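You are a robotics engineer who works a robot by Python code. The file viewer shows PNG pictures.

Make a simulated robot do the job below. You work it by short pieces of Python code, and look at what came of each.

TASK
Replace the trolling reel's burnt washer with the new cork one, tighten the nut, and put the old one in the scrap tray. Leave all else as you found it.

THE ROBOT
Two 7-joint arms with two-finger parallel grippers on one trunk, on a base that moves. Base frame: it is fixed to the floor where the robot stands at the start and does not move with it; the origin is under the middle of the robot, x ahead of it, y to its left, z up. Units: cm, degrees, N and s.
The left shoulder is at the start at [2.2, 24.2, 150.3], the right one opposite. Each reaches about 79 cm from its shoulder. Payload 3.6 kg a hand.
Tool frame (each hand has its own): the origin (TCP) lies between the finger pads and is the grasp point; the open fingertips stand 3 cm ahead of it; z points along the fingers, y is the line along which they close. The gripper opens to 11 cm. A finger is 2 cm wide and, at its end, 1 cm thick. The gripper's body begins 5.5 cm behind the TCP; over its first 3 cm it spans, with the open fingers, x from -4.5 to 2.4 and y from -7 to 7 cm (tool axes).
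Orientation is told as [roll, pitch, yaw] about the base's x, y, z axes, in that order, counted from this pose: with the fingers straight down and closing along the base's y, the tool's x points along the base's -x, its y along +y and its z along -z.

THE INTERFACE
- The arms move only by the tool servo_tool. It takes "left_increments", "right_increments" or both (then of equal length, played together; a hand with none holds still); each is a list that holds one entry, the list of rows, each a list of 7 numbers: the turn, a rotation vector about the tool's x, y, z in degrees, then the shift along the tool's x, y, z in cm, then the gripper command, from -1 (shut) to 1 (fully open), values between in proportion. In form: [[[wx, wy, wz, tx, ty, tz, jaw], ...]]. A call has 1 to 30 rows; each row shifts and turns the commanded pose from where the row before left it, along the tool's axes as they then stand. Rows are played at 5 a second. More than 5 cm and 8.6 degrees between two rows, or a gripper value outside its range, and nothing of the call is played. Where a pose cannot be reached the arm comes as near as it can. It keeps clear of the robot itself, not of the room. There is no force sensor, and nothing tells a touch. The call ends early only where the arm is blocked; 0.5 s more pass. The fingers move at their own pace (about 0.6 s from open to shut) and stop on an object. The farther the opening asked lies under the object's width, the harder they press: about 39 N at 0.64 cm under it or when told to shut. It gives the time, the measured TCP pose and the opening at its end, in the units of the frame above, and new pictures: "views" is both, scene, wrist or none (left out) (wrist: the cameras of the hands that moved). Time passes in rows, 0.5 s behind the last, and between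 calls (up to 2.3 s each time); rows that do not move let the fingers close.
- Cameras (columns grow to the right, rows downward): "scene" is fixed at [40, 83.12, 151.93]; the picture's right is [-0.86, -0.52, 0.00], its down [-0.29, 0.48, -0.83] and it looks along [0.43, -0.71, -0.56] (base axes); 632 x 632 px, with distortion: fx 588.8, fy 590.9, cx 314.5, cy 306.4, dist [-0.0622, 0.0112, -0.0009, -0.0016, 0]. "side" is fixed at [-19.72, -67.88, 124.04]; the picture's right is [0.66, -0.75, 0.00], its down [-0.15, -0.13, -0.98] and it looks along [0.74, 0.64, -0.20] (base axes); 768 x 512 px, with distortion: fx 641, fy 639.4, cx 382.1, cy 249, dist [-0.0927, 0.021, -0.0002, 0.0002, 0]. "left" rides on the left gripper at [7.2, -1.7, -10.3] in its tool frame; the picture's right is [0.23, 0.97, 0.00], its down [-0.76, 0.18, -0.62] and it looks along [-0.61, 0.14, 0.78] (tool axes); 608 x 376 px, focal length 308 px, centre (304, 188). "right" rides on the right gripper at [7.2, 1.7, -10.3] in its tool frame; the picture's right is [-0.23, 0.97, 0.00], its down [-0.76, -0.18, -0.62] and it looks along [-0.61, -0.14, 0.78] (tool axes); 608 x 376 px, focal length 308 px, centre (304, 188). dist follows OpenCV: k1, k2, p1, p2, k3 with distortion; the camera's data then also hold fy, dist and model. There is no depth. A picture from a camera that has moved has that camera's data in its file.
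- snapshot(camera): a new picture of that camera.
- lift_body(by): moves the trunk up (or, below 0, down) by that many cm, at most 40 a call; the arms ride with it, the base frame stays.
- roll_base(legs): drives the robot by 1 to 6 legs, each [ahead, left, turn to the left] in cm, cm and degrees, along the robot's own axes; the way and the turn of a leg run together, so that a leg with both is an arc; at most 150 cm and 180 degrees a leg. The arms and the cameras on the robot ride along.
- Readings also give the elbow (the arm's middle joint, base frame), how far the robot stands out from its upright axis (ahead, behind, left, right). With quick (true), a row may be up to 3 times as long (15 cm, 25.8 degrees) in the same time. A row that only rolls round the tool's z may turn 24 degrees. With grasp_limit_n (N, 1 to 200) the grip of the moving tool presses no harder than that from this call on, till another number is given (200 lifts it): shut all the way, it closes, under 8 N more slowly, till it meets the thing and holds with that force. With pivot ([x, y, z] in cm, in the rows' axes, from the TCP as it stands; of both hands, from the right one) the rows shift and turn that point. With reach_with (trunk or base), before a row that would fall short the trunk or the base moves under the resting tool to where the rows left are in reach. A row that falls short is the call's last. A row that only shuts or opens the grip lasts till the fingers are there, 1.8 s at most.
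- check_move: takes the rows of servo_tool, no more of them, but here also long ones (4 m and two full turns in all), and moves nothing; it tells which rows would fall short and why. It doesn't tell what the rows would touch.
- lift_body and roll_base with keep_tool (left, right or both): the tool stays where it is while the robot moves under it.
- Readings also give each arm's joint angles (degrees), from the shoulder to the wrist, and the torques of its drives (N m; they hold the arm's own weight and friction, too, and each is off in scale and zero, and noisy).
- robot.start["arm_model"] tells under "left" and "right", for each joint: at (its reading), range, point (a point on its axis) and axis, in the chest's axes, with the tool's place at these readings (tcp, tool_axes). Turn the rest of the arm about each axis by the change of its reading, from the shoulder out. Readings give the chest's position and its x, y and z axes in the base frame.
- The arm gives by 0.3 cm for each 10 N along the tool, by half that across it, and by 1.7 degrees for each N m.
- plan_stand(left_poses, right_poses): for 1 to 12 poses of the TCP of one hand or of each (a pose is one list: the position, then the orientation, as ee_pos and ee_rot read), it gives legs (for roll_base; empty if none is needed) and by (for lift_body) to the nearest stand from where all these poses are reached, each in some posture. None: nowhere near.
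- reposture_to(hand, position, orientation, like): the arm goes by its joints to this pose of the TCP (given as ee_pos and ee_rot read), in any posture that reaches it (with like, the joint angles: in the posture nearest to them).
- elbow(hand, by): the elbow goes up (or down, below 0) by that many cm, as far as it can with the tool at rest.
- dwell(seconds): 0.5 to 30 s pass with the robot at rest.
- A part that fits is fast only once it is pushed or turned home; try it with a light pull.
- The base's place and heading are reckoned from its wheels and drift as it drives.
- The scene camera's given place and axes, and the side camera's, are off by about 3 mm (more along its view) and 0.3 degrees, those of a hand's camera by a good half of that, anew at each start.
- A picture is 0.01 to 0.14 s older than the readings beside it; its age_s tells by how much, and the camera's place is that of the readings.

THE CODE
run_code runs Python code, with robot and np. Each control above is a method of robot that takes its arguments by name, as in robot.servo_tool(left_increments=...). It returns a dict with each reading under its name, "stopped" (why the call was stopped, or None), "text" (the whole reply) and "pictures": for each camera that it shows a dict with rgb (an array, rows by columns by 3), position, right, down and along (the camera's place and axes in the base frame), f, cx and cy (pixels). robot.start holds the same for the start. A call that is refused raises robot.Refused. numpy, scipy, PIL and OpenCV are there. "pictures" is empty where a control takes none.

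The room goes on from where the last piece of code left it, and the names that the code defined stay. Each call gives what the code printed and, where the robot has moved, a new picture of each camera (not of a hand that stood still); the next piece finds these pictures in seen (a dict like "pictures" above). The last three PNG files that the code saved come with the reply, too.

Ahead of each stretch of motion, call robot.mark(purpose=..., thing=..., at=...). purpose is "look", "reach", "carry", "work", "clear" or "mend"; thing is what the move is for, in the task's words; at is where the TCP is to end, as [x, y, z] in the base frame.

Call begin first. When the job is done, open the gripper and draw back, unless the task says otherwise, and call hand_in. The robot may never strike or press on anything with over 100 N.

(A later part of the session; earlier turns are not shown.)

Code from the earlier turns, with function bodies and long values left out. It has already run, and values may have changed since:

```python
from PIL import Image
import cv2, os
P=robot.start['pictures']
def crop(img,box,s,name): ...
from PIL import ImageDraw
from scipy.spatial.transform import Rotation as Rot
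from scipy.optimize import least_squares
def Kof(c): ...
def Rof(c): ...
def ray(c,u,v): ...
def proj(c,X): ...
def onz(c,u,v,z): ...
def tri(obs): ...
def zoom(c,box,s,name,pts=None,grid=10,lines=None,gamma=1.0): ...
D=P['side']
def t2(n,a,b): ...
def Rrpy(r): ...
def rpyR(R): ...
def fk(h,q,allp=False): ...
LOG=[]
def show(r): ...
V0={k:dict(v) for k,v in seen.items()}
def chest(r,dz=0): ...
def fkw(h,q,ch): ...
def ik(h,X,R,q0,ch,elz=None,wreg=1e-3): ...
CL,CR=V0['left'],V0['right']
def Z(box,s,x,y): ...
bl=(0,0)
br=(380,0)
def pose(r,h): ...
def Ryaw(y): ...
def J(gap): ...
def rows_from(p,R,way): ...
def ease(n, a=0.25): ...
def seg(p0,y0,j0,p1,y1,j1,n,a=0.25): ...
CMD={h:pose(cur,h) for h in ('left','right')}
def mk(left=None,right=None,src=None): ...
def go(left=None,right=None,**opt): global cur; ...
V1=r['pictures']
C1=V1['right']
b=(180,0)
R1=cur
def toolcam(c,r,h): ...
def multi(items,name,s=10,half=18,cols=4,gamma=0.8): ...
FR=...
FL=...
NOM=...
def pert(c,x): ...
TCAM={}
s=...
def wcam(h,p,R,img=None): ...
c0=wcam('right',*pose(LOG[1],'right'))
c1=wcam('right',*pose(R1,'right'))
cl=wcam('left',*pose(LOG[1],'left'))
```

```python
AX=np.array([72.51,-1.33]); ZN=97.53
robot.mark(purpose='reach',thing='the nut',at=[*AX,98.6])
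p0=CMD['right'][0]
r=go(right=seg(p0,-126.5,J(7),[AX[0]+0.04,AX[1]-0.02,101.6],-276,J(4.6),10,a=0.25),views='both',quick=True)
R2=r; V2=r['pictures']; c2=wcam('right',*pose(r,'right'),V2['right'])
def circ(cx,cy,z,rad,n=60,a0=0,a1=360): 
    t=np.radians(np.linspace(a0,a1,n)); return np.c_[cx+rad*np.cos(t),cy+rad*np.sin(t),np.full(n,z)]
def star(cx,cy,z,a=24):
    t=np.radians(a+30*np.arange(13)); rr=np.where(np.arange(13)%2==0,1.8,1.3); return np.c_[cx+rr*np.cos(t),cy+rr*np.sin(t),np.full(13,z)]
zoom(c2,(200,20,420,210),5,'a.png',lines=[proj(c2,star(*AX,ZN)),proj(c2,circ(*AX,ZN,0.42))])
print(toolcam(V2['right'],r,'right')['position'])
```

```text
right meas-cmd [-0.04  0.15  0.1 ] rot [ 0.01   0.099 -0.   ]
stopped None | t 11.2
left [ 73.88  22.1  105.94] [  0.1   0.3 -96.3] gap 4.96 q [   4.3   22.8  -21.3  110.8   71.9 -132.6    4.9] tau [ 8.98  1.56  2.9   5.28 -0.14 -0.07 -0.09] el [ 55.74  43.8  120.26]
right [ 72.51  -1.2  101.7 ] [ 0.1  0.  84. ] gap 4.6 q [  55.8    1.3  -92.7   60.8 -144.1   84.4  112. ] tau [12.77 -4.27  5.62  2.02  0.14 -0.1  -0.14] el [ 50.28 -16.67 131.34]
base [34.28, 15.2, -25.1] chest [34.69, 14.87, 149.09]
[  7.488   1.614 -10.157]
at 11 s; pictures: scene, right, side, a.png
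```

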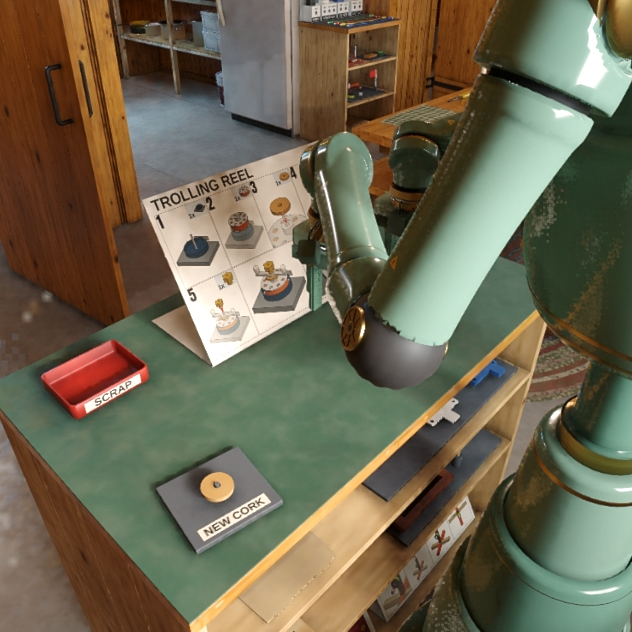

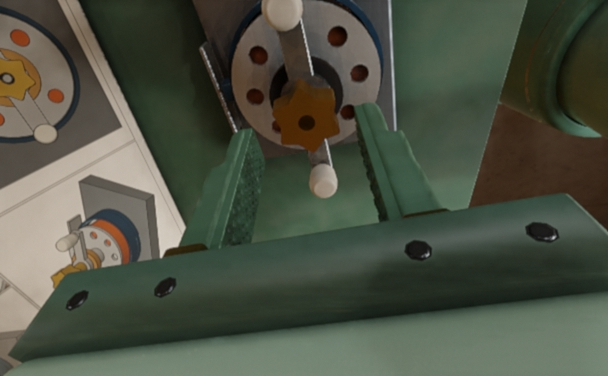

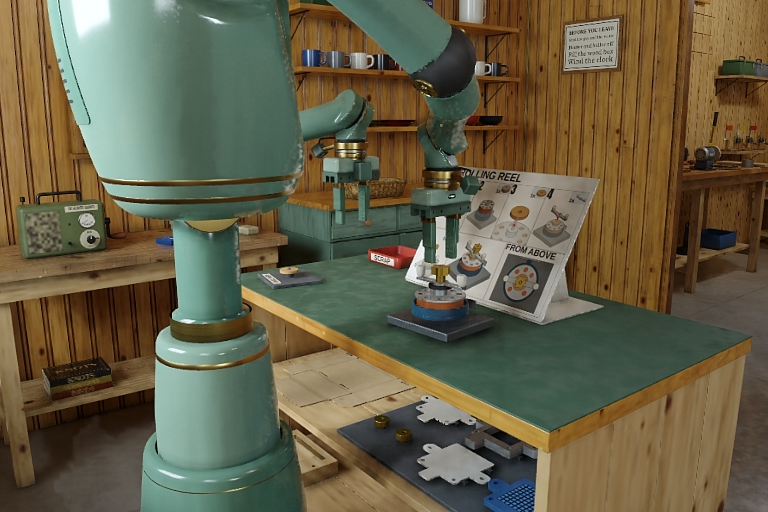

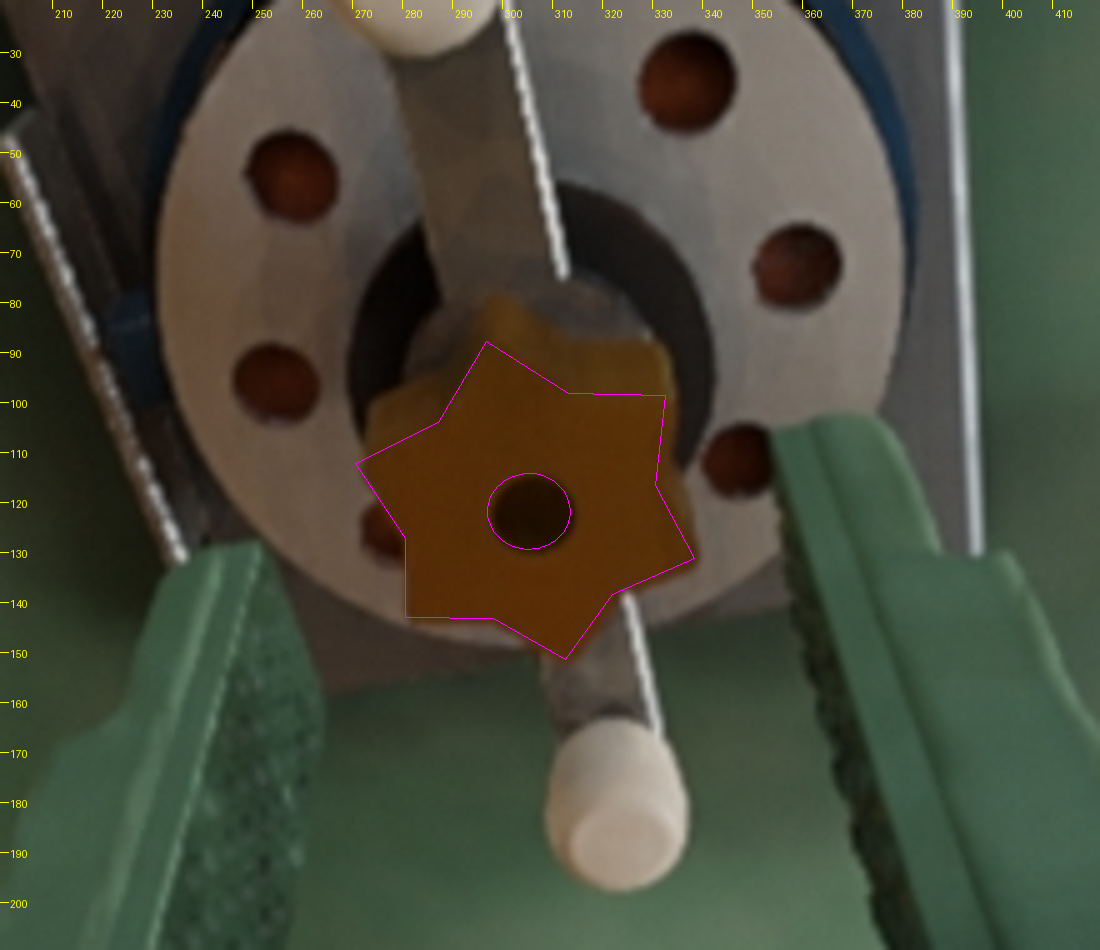

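```python
b2=(200,20)
h2=Z(b2,5,532,514)
print('hole',onz(c2,*h2,ZN), tri([(c1,*Z(b,4,511,342)),(c2,*h2)]),tri([(c1,*Z(b,4,511,342)),(c2,*h2),(c0,*Z(br,5,1032,404))]))
print('knob +y top',tri([(c2,*Z(b2,5,621,846)),(cl,*Z(bl,4.4,798,66))]))
print('knob -y top',tri([(c1,*Z(b,4,712,546)),(cl,*Z(bl,4.4,152,143))]))
print('bar corner',tri([(c2,*Z(b2,5,565,279)),(c0,*Z(br,5,770,341))]))
c1['rgb']=C1['rgb']; c0['rgb']=CR['rgb']; cl['rgb']=CL['rgb']
def stack(c,ax=AX):
    L=[star(*ax,ZN),star(*ax,96.08),circ(*ax,94.55,1.45),circ(*ax,94.0,2.25),circ(*ax,93.4,2.25),circ(*ax,92.1,4.85)]
    return [proj(c,l) for l in L]
zoom(c0,(440,0,608,130),7,'a.png',lines=stack(c0),gamma=0.7)
sd=dict(D); sd['position']=D['position']+np.array([72.51-72.67,-1.33+1.21,97.53-98.14])
zoom(sd,(410,255,475,305),17,'b.png',lines=stack(sd))
zoom(cl,(50,0,220,100),7,'c.png',lines=stack(cl),gamma=0.7)
```

```text
hole [72.488 -1.299 97.53 ] (array([72.496, -1.335, 97.585]), [array([-0.32,  0.13]), array([-0.37, -0.08])]) (array([72.494, -1.34 , 97.567]), [array([-0.29,  0.08]), array([-0.36, -0.33]), array([ 0.28, -0.06])])
knob +y top (array([72.917,  3.796, 96.688]), [array([ 1.79, -0.48]), array([0.6, 2.1])])
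knob -y top (array([71.738, -6.529, 96.14 ]), [array([-0.03, -0.56]), array([-0.76, -0.23])])
bar corner (array([71.667, -2.571, 94.777]), [array([-0.17, -0.43]), array([ 0.43, -0.21])])
at 11 s; pictures: a.png, b.png, c.png
```

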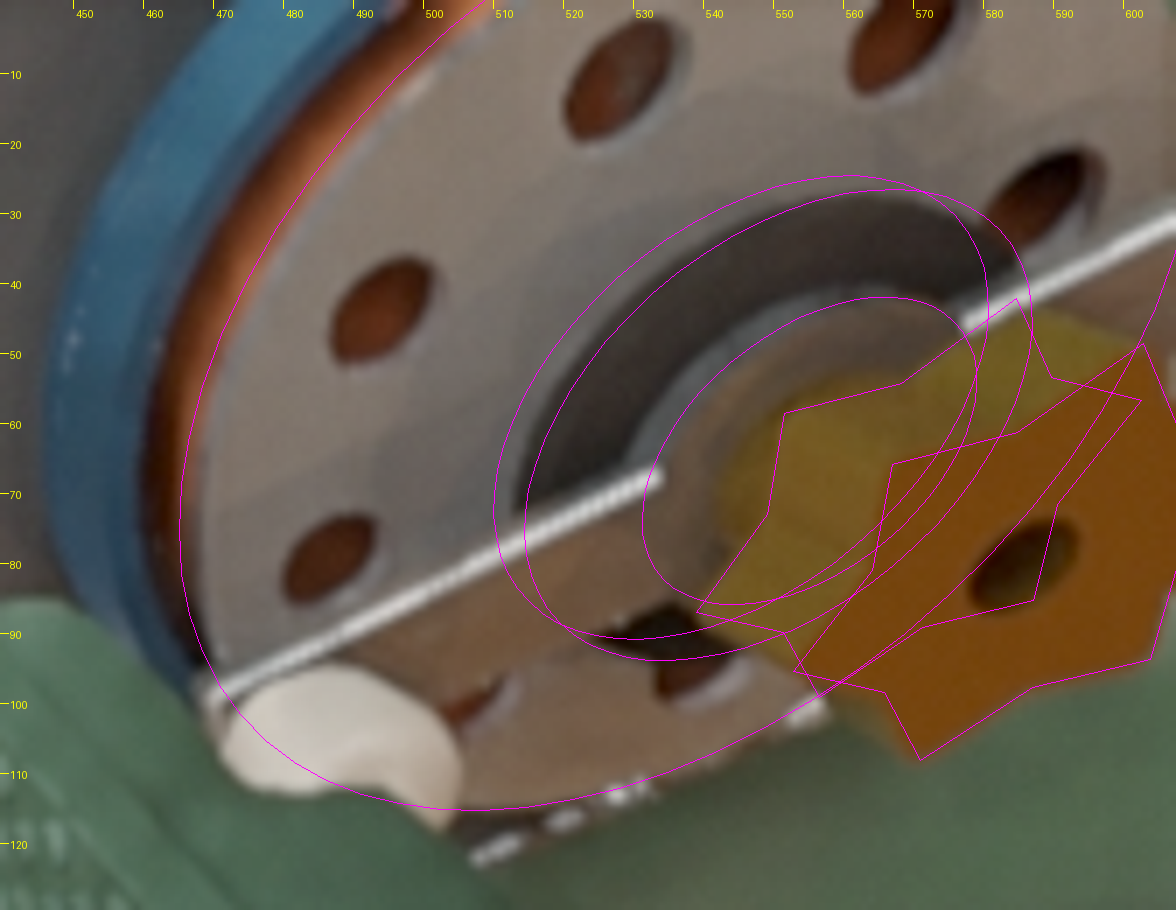

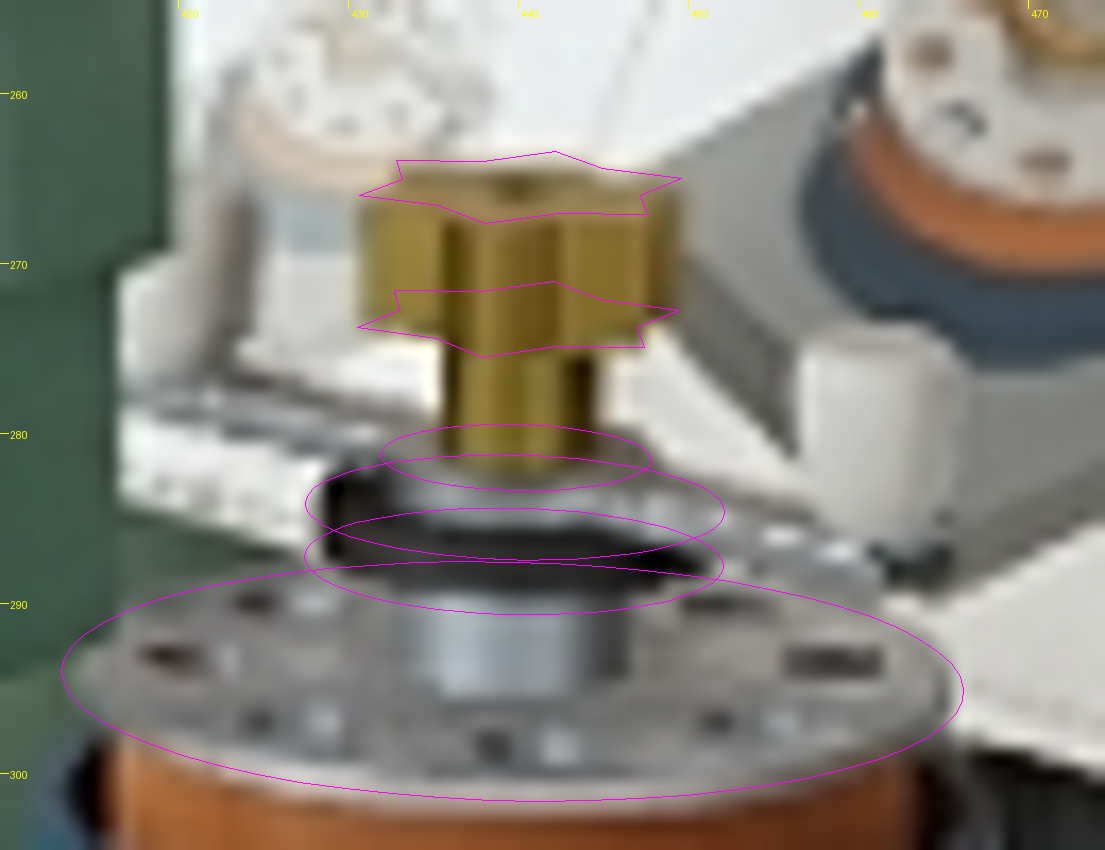

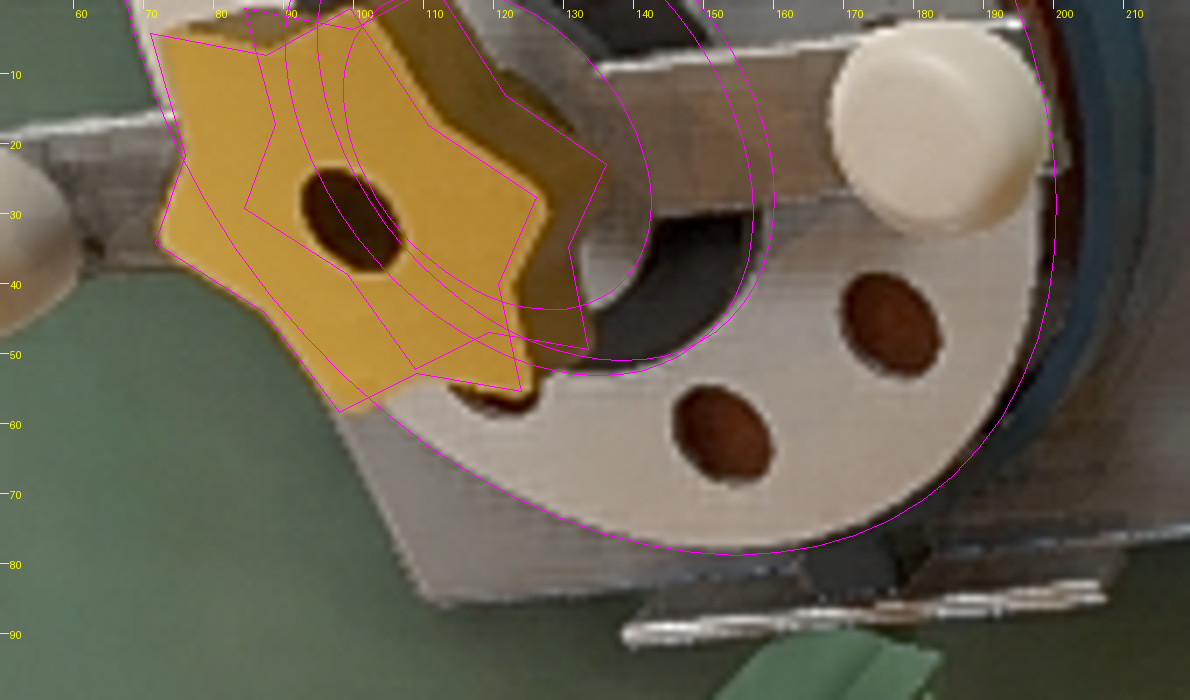

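```python
p0=CMD['right'][0]; p1=p0+np.array([-0.02,-0.10,-3.0])
r=go(right=seg(p0,-276,J(4.6),p1,-276,J(4.6),4,a=0.3),views='both')
R3=r; V3=r['pictures']; c3=wcam('right',*pose(r,'right'),V3['right'])
def tc(h,pic): 
    d=dict(TCAM[h]); d['rgb']=pic['rgb']; return d
t3=tc('right',V3['right'])
zoom(t3,(220,70,400,230),6,'a.png',lines=[proj(t3,star(0,0,1.15,0)),proj(t3,circ(0,0,1.15,0.42))],gamma=0.7)
def sidecam(pic): 
    d=dict(sd); d['rgb']=pic['rgb']; return d
zoom(sidecam(V3['side']),(410,245,475,305),15,'b.png')
```

```text
right meas-cmd [-0.04  0.09 -0.05] rot [0.11  0.089 0.1  ]
stopped None | t 12.2
left [ 73.89  22.1  105.94] [  0.1   0.3 -96.3] gap 4.96 q [   4.3   22.8  -21.3  110.8   71.9 -132.6    4.9] tau [ 8.75  1.6   2.75  5.35 -0.1  -0.07 -0.06] el [ 55.74  43.8  120.26]
right [72.49 -1.36 98.55] [ 0.1 -0.1 84.1] gap 4.6 q [  52.7   -1.2  -92.4   53.4 -143.8   79.9  109.7] tau [12.34 -3.9   4.36  2.63 -0.03 -0.1  -0.08] el [ 50.17 -14.95 129.73]
base [34.28, 15.2, -25.1] chest [34.69, 14.87, 149.09]
Traceback (most recent call last):
  File "code17", line 11, in <module>
    zoom(sidecam(V3['side']),(410,245,475,305),15,'b.png')
                 ~~^^^^^^^^
KeyError: 'side'
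at 12 s; pictures: scene, right, side, a.png
```

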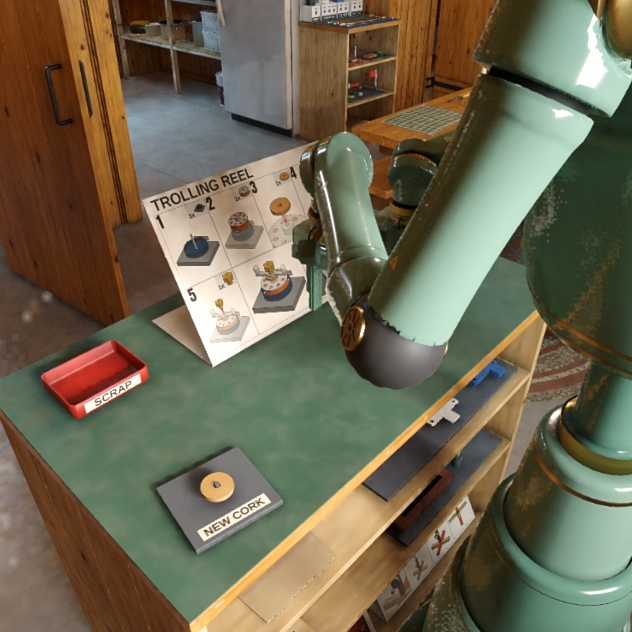

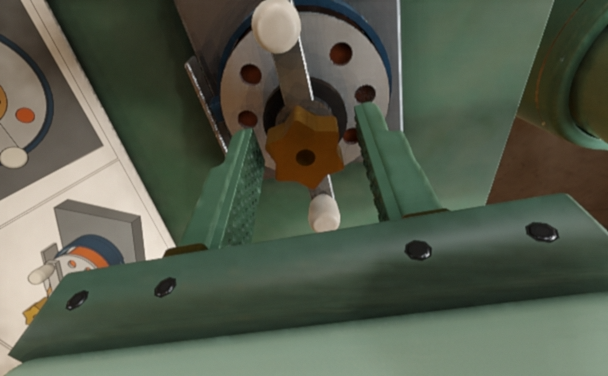

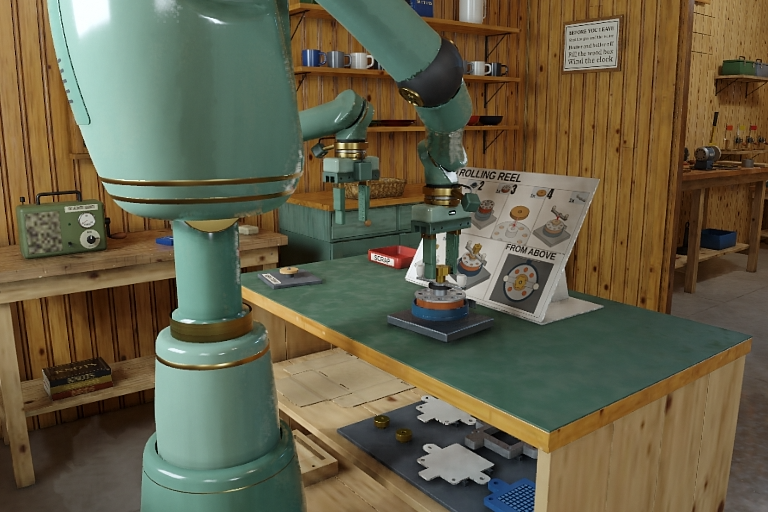

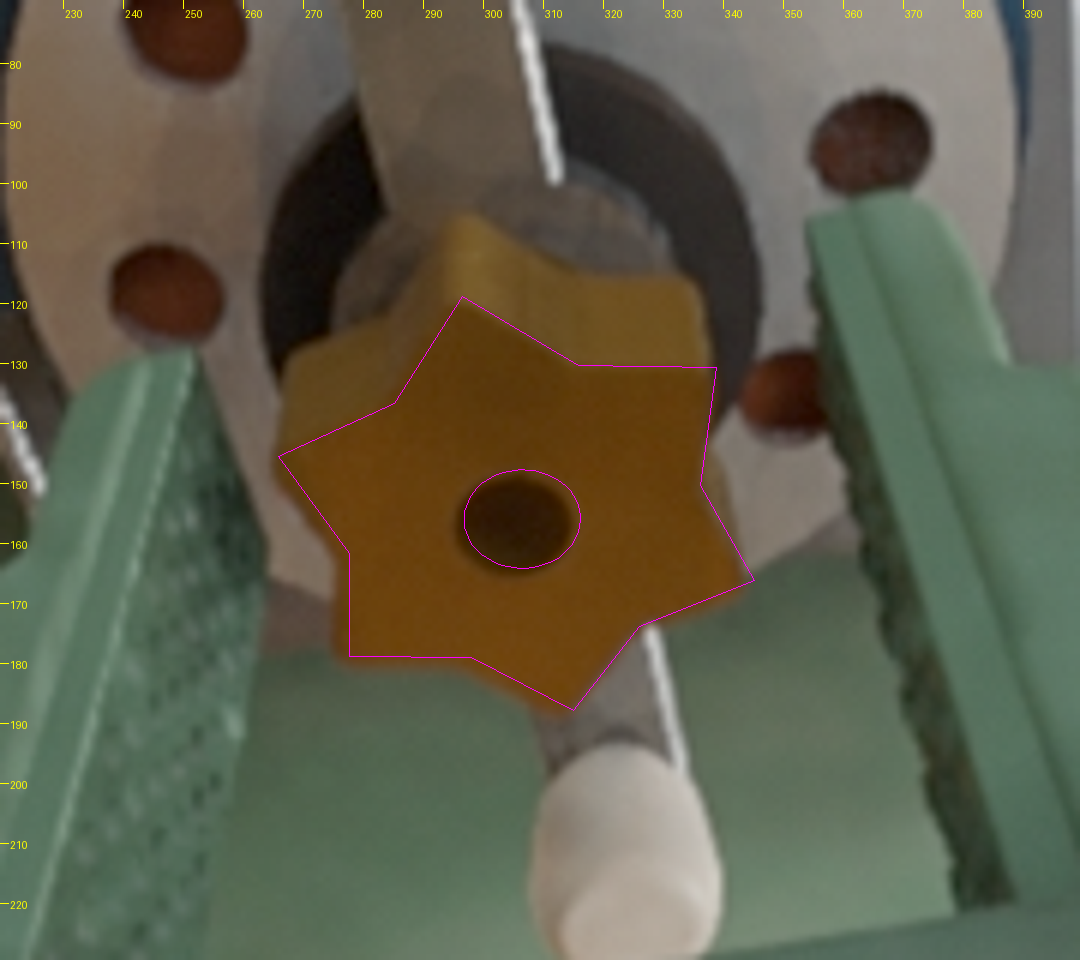

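```python
def snap(cam): return robot.snapshot(camera=cam)['pictures'][cam]
robot.mark(purpose='work',thing='the nut (unscrew)',at=[72.55,-1.36,98.6])
p0=CMD['right'][0]; p1=p0+np.array([0.06,0,0])
w=[(p1,Ryaw(-276),J(3.6)),(p1,Ryaw(-276),-1),(p1,Ryaw(-276),-1),(p1,Ryaw(-276),-1)]
p2=p1+[0,0,0.05]
w+=seg(p1,-276,-1,p2,-186,-1,12,a=0.12)
print(np.round(np.array(mk(right=w)['right_increments'][0])[:,2],1))
r=go(right=w,views='wrist')
R4=r; V4=r['pictures']; t4=tc('right',V4['right'])
zoom(t4,(220,70,400,230),6,'a.png',lines=[proj(t4,star(0,0,1.05,0)),proj(t4,circ(0,0,1.05,0.42))],gamma=0.7)
SD4=snap('side'); zoom(sidecam(SD4),(380,245,500,345),9,'b.png')
```

```text
[ 0.   0.   0.   0.  -2.9 -8.4 -8.4 -8.4 -8.4 -8.4 -8.4 -8.4 -8.4 -8.4 -8.4 -2.9]
right meas-cmd [0.11 0.13 0.13] rot [-0.189  0.12   0.3  ]
stopped None | t 16.2
left [ 73.88  22.13 105.94] [  0.1   0.3 -96.3] gap 4.96 q [   4.3   22.8  -21.3  110.8   71.9 -132.6    4.9] tau [ 8.68  1.54  2.82  5.3  -0.14 -0.02 -0.07] el [ 55.74  43.8  120.26]
right [72.7  -1.32 98.78] [  0.2  -0.1 174.3] gap 2.85 q [  59.4   -2.8 -106.4   52.6 -128.4   71.9   25.5] tau [11.67 -3.32  3.14  0.42  0.13  0.14 -0.16] el [ 52.02 -14.81 132.35]
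base [34.28, 15.2, -25.1] chest [34.69, 14.91, 149.1]
at 16 s; pictures: scene, right, side, a.png, b.png
```

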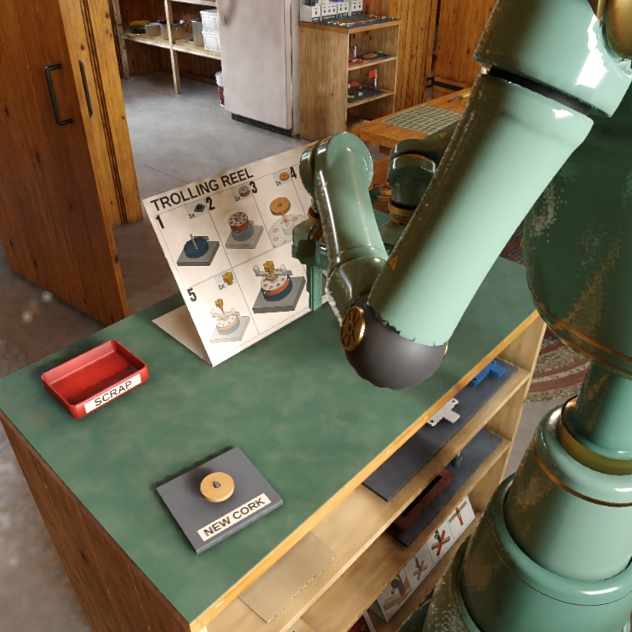

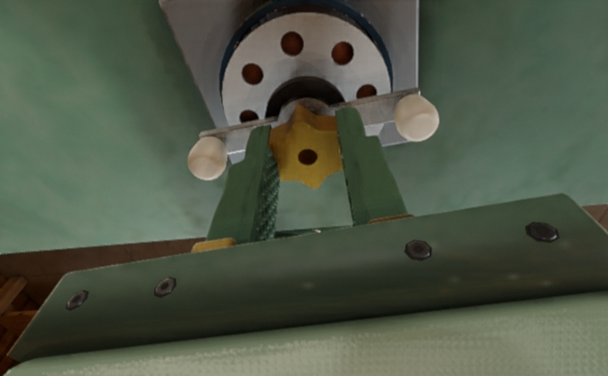

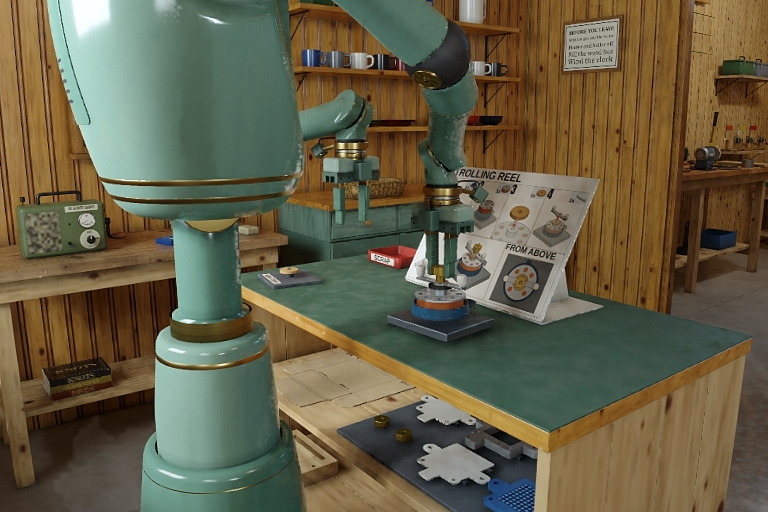

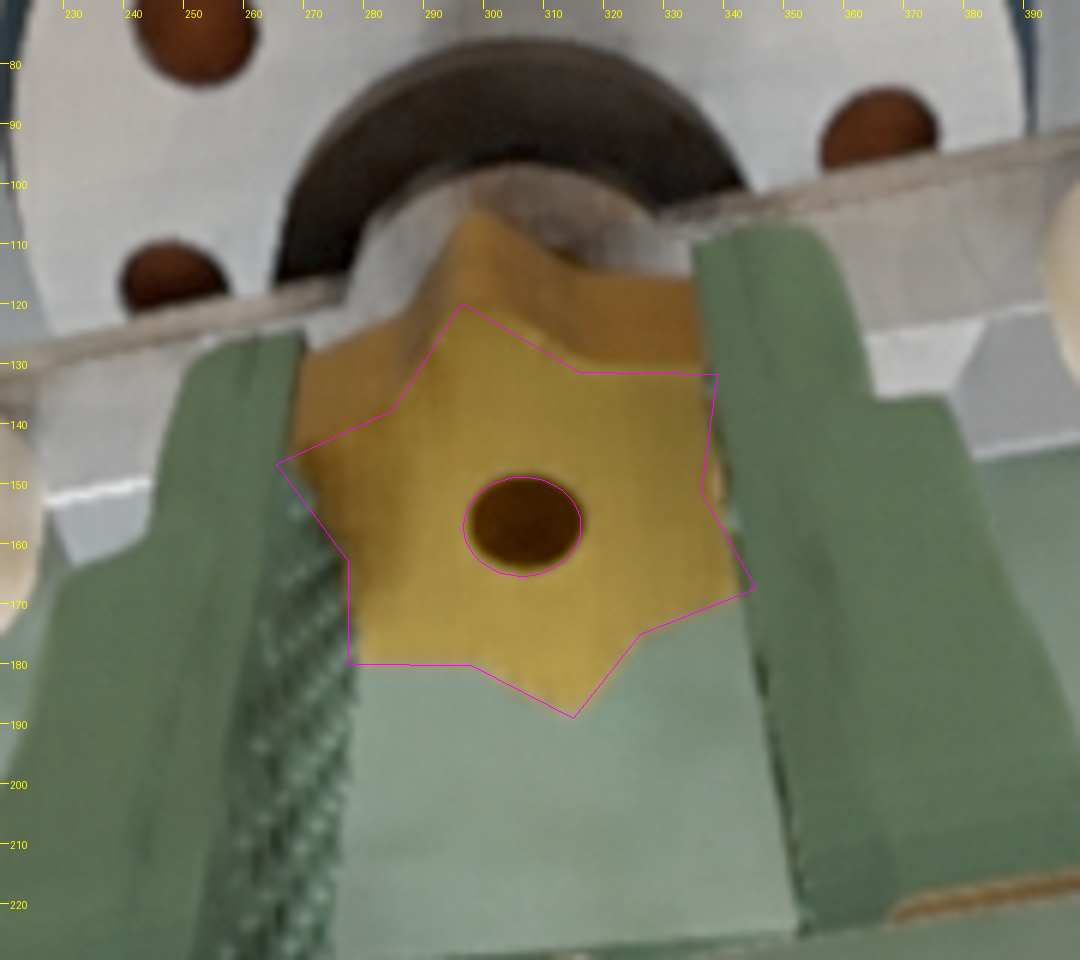

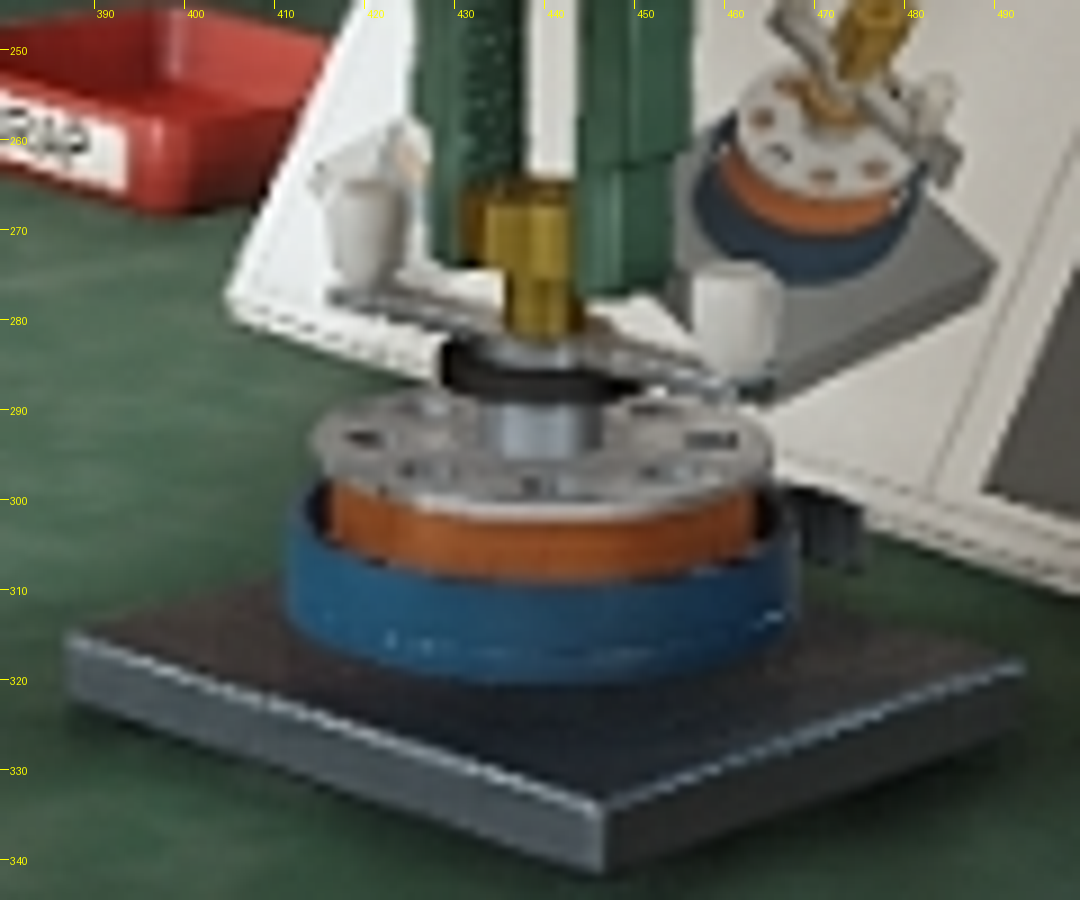

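```python
def reg(a,b,box):
    A=cv2.cvtColor(a['rgb'],cv2.COLOR_RGB2GRAY).astype(np.float32)[box[1]:box[3],box[0]:box[2]]
    B=cv2.cvtColor(b['rgb'],cv2.COLOR_RGB2GRAY).astype(np.float32)[box[1]:box[3],box[0]:box[2]]
    W=np.eye(2,3,dtype=np.float32)
    cc,W=cv2.findTransformECC(A,B,W,cv2.MOTION_TRANSLATION,(3,100,1e-6),None,3); return W[:,2],round(cc,3)
def plate(s): print('plate shift px',reg(D,s,(382,308,410,330)),reg(D,s,(430,324,462,346)),reg(D,s,(475,310,498,332)),'card',reg(D,s,(500,250,560,305)))
plate(SD4)
p0=CMD['right'][0]; p1=p0+[0.03,0.03,0.12]
w=seg(p0,-186,-1,p1,-6,-1,11,a=0.15)
print(robot.check_move(**mk(right=w))['text'])
r=go(right=w,views='wrist',quick=True)
R5=r; V5=r['pictures']; t5=tc('right',V5['right'])
zoom(t5,(220,50,400,210),6,'a.png',lines=[proj(t5,star(0,0,1.05,0)),proj(t5,circ(0,0,1.05,0.42))],gamma=0.7)
SD5=snap('side'); zoom(sidecam(SD5),(410,250,475,305),15,'b.png'); plate(SD5)
```

```text
plate shift px (array([ 0.499, -0.02 ], dtype=float32), 0.908) (array([0.394, 0.115], dtype=float32), 0.981) (array([0.126, 0.054], dtype=float32), 0.991) card (array([ 0.012, -0.04 ], dtype=float32), 0.964)
every row is in reach
right meas-cmd [-0.12  0.21  0.  ] rot [ 0.079 -0.209  0.3  ]
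stopped None | t 18.7
left [ 73.86  22.13 105.94] [  0.1   0.3 -96.3] gap 4.96 q [   4.3   22.8  -21.3  110.8   71.9 -132.6    5. ] tau [ 8.9   1.36  2.73  5.28 -0.05 -0.13 -0.05] el [ 55.6   44.01 120.34]
right [72.5  -1.21 98.77] [ 0.1 -0.2 -5.7] gap 2.85 q [  67.9   -6.3 -125.3   53.8 -106.8   59.7 -147.8] tau [13.19 -2.51  3.65 -1.66 -0.2  -0.15 -0.09] el [ 54.06 -14.26 135.45]
base [34.28, 15.2, -25.1] chest [34.66, 14.91, 149.09]
plate shift px (array([0.596, 0.036], dtype=float32), 0.876) (array([0.405, 0.094], dtype=float32), 0.976) (array([0.184, 0.095], dtype=float32), 0.983) card (array([ 0.017, -0.019], dtype=float32), 0.965)
at 19 s; pictures: scene, right, side, a.png, b.png
```

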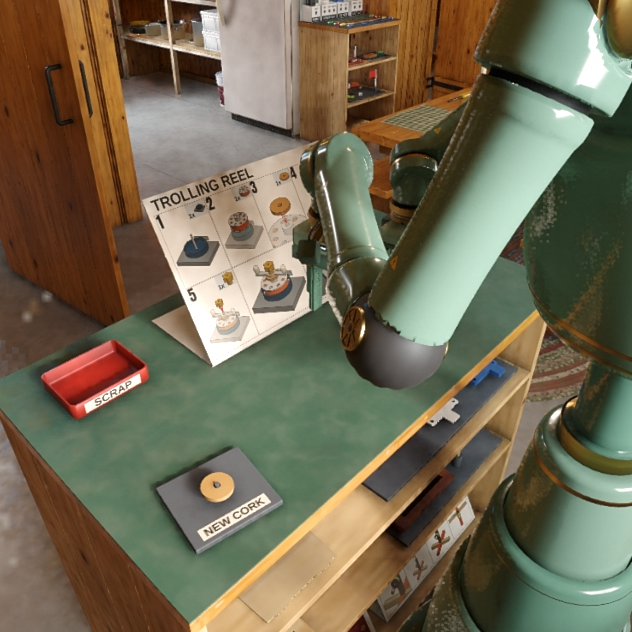

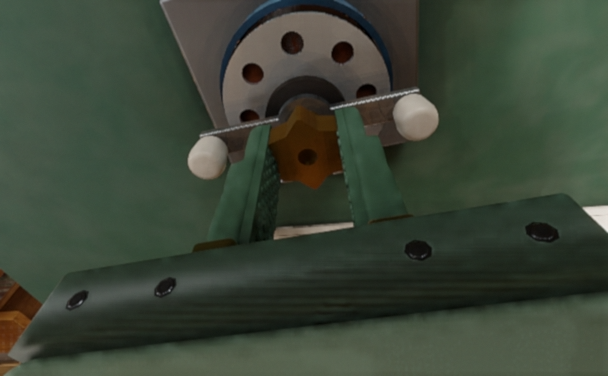

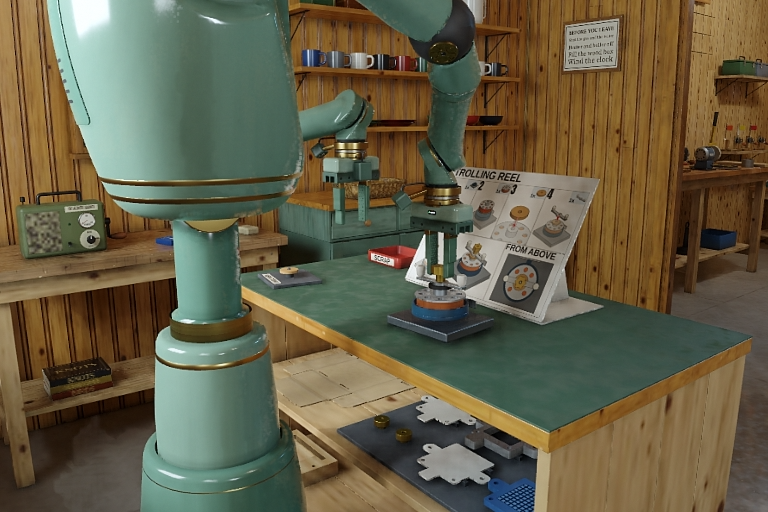

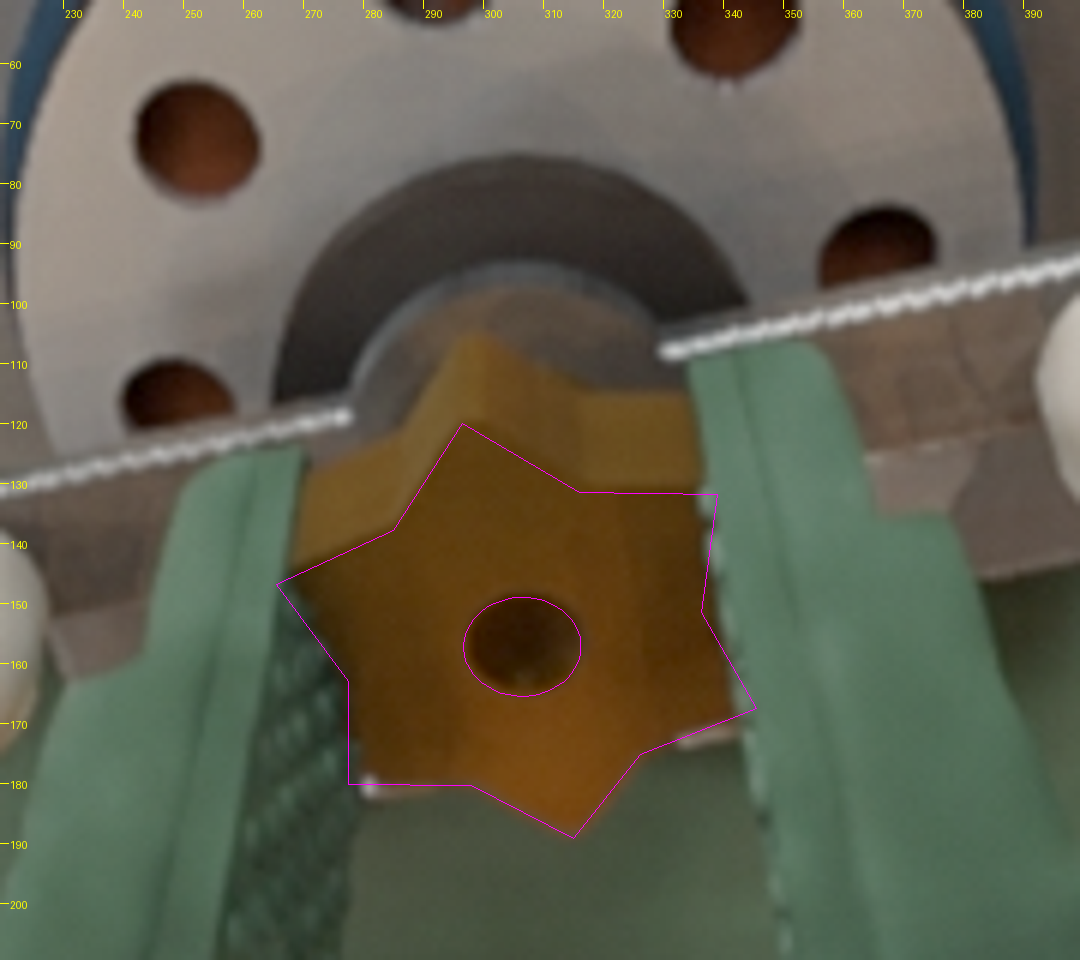

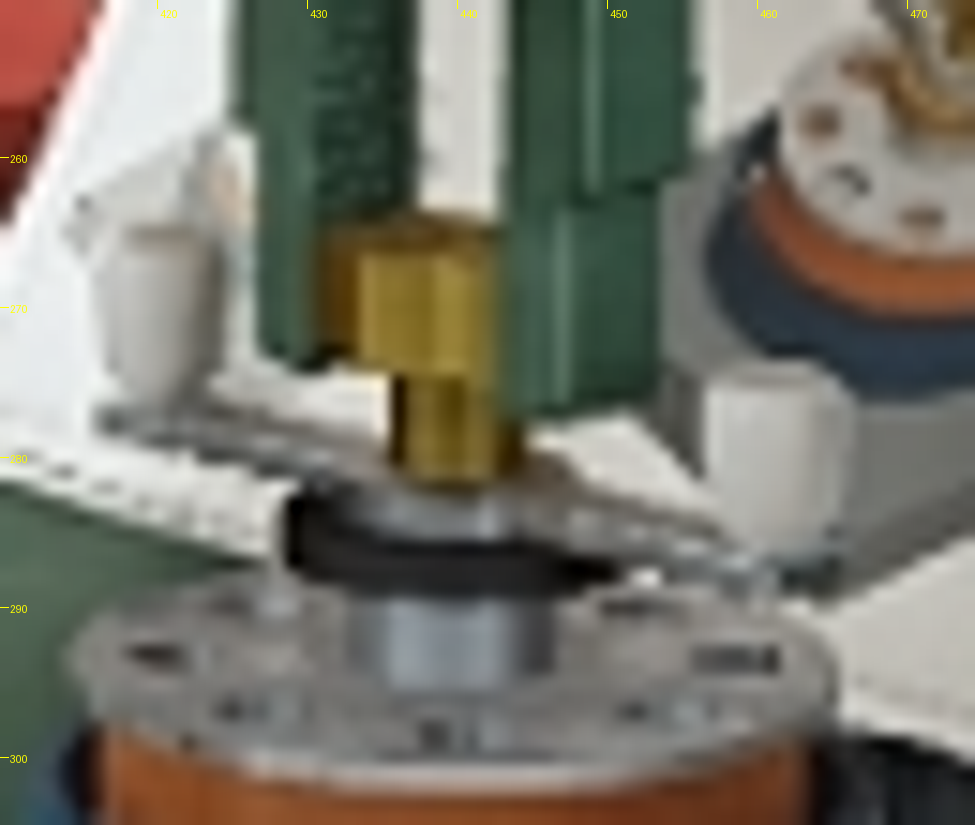

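```python
def hole_px(pic,u0,v0,rad=15):
    g=pic['rgb'].astype(float); g=g[...,0]+g[...,1]
    for it in range(3):
        yy,xx=np.mgrid[0:g.shape[0],0:g.shape[1]]; d=np.hypot(xx-u0,(yy-v0)*1.1)
        ring=np.median(g[(d>rad-3)&(d<rad)]); core=np.percentile(g[d<6],60)
        wgt=np.clip(((ring-g)/(ring-core)-0.25)/0.4,0,1)*(d<rad-2)
        u0,v0=(wgt*xx).sum()/wgt.sum(),(wgt*yy).sum()/wgt.sum()
    return u0,v0,np.sqrt(wgt.sum()/np.pi)
for nm,V in (('3',V3),('4',V4),('5',V5)):
    u,v,rr=hole_px(V['right'],306,156); print(nm,u,v,rr,onz(TCAM['right'],u,v,1.08))
p0=CMD['right'][0]
w=[(p0,Ryaw(-6),J(4.4)),(p0,Ryaw(-6),J(4.4))]+seg(p0,-6,J(4.4),p0,-306,J(4.4),15,a=0.13)
print(np.round(np.array(mk(right=w)['right_increments'][0])[:,2],1))
print(robot.check_move(**mk(right=w))['text'])
r=go(right=w,views='wrist')
R6=r; V6=r['pictures']; t6=tc('right',V6['right'])
u,v,rr=hole_px(t6,306,156); print(u,v,rr,onz(t6,u,v,1.08))
zoom(t6,(220,50,400,210),6,'a.png',lines=[proj(t6,star(0,0,1.08,0)),proj(t6,circ(0,0,1.08,0.42))],gamma=0.7,pts=[(u,v)])
SD6=snap('side'); plate(SD6)
```

```text
3 305.10270108002265 157.01552831051163 8.938047648500024 [ 0.017 -0.061  1.08 ]
4 307.29679777352123 156.45607749432432 8.79651567915441 [0.024 0.038 1.08 ]
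5 306.74190595653795 156.32850798386278 8.564637832008023 [0.035 0.016 1.08 ]
[ 0.   0.   5.9 17.7 23.  23.  23.  23.  23.  23.  23.  23.  23.  23.  23.  17.7  5.9]
every row is in reach
right meas-cmd [-0.16 -0.03 -0.17] rot [ 0.14   0.022 -0.1  ]
stopped None | t 22.7
left [ 73.89  22.11 105.93] [  0.1   0.3 -96.3] gap 4.96 q [   4.3   22.8  -21.2  111.1   72.3 -133.1    5.4] tau [ 8.61  1.74  2.81  5.35 -0.08 -0.1  -0.08] el [ 55.54  43.99 120.04]
right [72.46 -1.45 98.6 ] [ 0.1 -0.1 53.9] gap 4.34 q [  51.8   -1.   -90.3   53.8 -146.2   81.4  139.1] tau [12.47 -4.07  4.29  2.81  0.02 -0.12 -0.12] el [ 49.78 -14.91 129.49]
base [34.28, 15.2, -25.1] chest [34.75, 14.88, 149.01]
308.10564181892477 158.16176084291638 8.889797653599857 [-0.069  0.053  1.08 ]
plate shift px (array([ 0.358, -0.064], dtype=float32), 0.91) (array([0.438, 0.11 ], dtype=float32), 0.976) (array([0.209, 0.105], dtype=float32), 0.976) card (array([-0.002, -0.007], dtype=float32), 0.968)
at 23 s; pictures: scene, right, side, a.png
```

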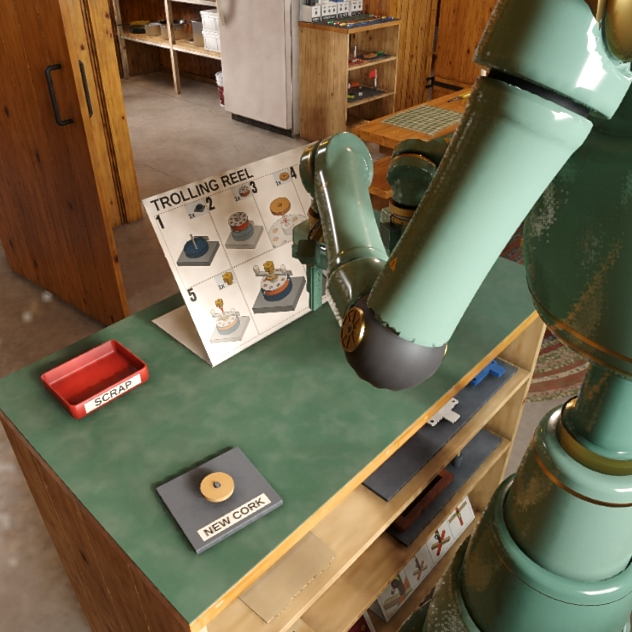

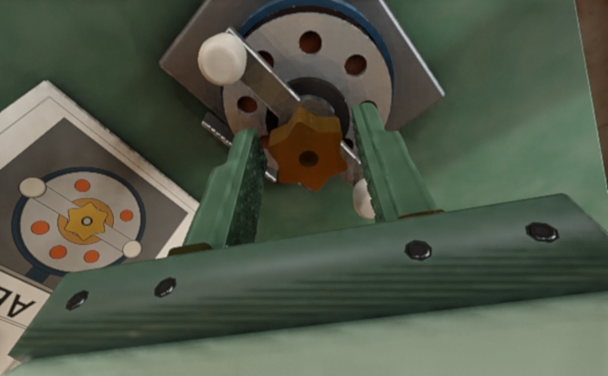

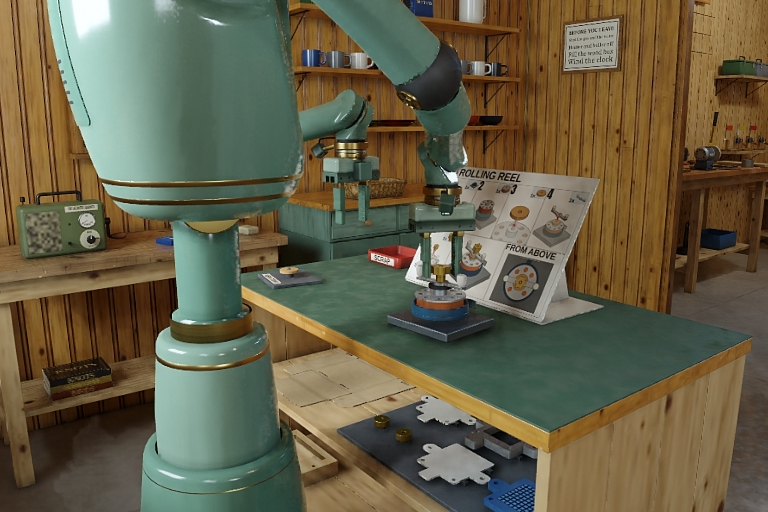

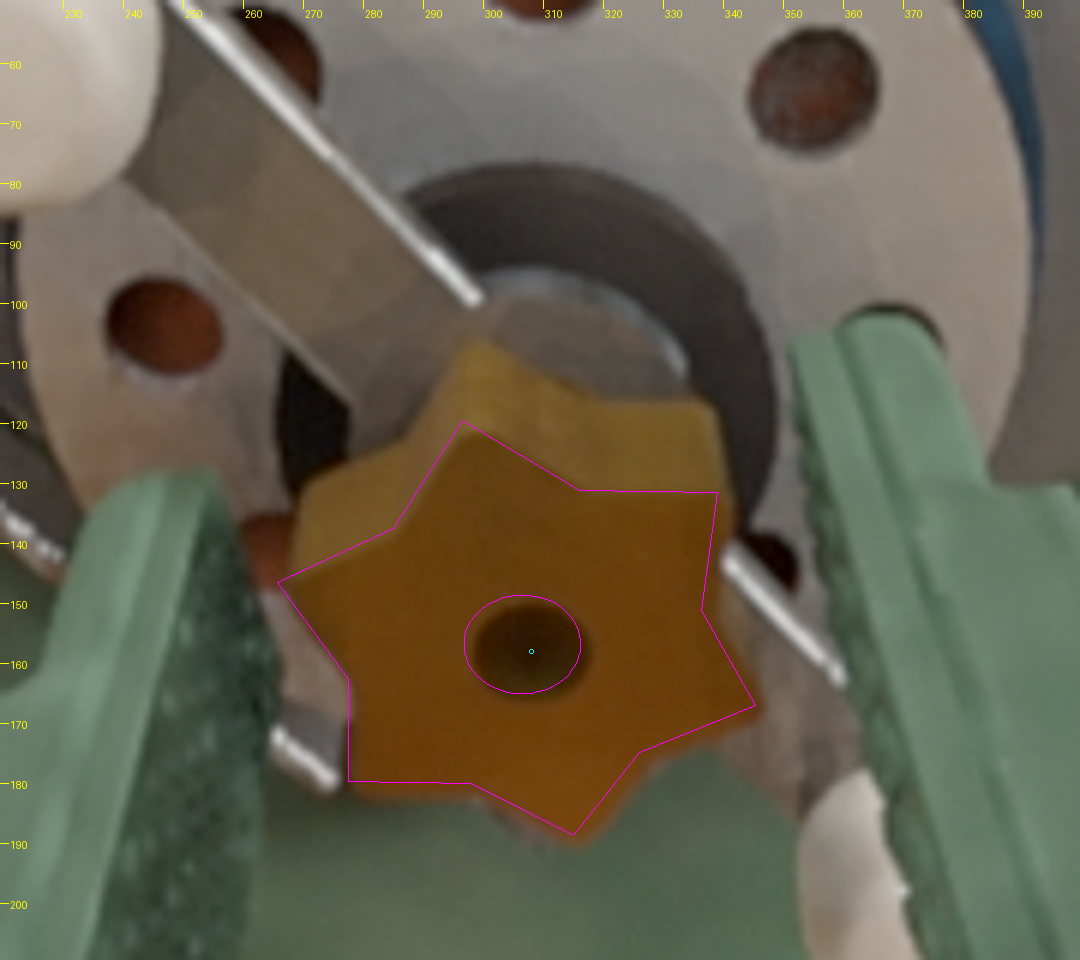

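```python
def rim_fit(h,pic,R,c0_,rad,angs,pol=None,span=5,fixr=True,dbg=None):
    # fit a level circle (tool frame centre) to the strongest edge near its projection
    cam=TCAM[h]; g=cv2.GaussianBlur(pic['rgb'].astype(np.float32),(0,0),0.7)
    from scipy.ndimage import map_coordinates
    c=np.array(c0_,float); t=np.radians(angs); rr=rad
    for it in range(3):
        Pp=lambda c,r_:proj(cam,np.c_[c[0]+r_*np.cos(t),c[1]+r_*np.sin(t),np.full(len(t),c[2])])
        A=Pp(c,rr); N=Pp(c,rr+.05)-A; N/=np.linalg.norm(N,axis=1)[:,None]
        s=np.arange(-span,span+.01,.2); E=[]
        for a,n in zip(A,N):
            q=a+s[:,None]*n; pr=np.stack([map_coordinates(g[...,k],[q[:,1],q[:,0]],order=1,mode='nearest') for k in range(3)],1)
            d=np.gradient(pr,axis=0); m=np.linalg.norm(d,axis=1) if pol is None else pol*d.sum(1)
            m=np.convolve(m,np.ones(5)/5,'same'); E.append(a+s[np.argmax(m)]*n)
        E=np.array(E)
        if fixr:
            f=lambda x:((Pp(x,rr)-E)*N).sum(1); sol=least_squares(f,c,loss='cauchy',f_scale=.4); c=sol.x
        else:
            f=lambda x:((Pp([x[0],x[1],c[2]],x[2])-E)*N).sum(1); sol=least_squares(f,[c[0],c[1],rr],loss='cauchy',f_scale=.4); c[:2]=sol.x[:2]; rr=sol.x[2]
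        span=max(2.5,span*0.6)
    return c,rr,np.median(np.abs(sol.fun)),E
def washer_edge(V,z):
    return rim_fit('right',V['right'],None,[0,0,z],2.12,np.r_[-70:-25:5,25:71:5,-20:21:5],pol=1,fixr=False)[:3]
p0=CMD['right'][0]; p1=p0+Ryaw(-306)@np.array([-0.02,0.03,-0.08])
w=[(p1,Ryaw(-306),J(3.4)),(p1,Ryaw(-306),-1),(p1,Ryaw(-306),-1)]
p2=p1+[0,0,0.33]
w+=seg(p1,-306,-1,p2,-6,-1,17,a=0.13)
r=go(right=w,views='wrist',quick=True)
R7=r; V7=r['pictures']; t7=tc('right',V7['right'])
u,v,rr=hole_px(t7,306,156); print(u,v,rr,onz(t7,u,v,1.08))
print('spool shift 5->7',reg(V5['right'],V7['right'],(235,20,375,85)),'4->5',reg(V4['right'],V5['right'],(235,20,375,85)))
print('dv/dz',proj(TCAM['right'],[[3.3,0,6.5],[3.3,0,6.6],[3.4,0,6.5]]))
zoom(t7,(220,50,400,210),6,'a.png',lines=[proj(t7,star(0,0,1.08,0)),proj(t7,circ(0,0,1.08,0.42))],gamma=0.7,pts=[(u,v)])
SD7=snap('side'); plate(SD7); zoom(sidecam(SD7),(410,250,475,305),15,'b.png')
print('nut rise px',reg(SD5,SD7,(430,258,446,277)))
```

```text
right meas-cmd [-0.147  0.176 -0.34 ] rot [-0.099  0.01   0.1  ]
stopped None | t 27.5
left [ 73.92  22.08 105.93] [  0.1   0.3 -96.3] gap 4.96 q [   4.3   22.8  -21.2  111.1   72.3 -133.1    5.4] tau [ 8.54  1.72  2.76  5.27 -0.11 -0.1  -0.06] el [ 55.54  43.99 120.04]
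right [72.46 -1.21 98.84] [-0.1  0.  -5.9] gap 2.86 q [  68.9   -6.5 -126.6   54.6 -105.4   59.1 -147. ] tau [17.31 -4.22  6.59 -1.17 -0.06 -0.28 -0.18] el [ 54.28 -14.31 136.51]
base [34.28, 15.2, -25.1] chest [34.78, 14.85, 149.01]
306.8464443887357 155.86573075958887 8.763485469826911 [0.057 0.026 1.08 ]
spool shift 5->7 (array([-0.079, -0.945], dtype=float32), 0.995) 4->5 (array([-0.151, -0.481], dtype=float32), 0.863)
dv/dz [[291.575  44.646]
 [291.641  44.135]
 [291.077  42.565]]
plate shift px (array([0.585, 0.069], dtype=float32), 0.862) (array([0.419, 0.102], dtype=float32), 0.975) (array([0.224, 0.067], dtype=float32), 0.984) card (array([-0.01 , -0.018], dtype=float32), 0.964)
nut rise px (array([ 0.142, -0.531], dtype=float32), 0.991)
at 27 s; pictures: scene, right, side, a.png, b.png
```

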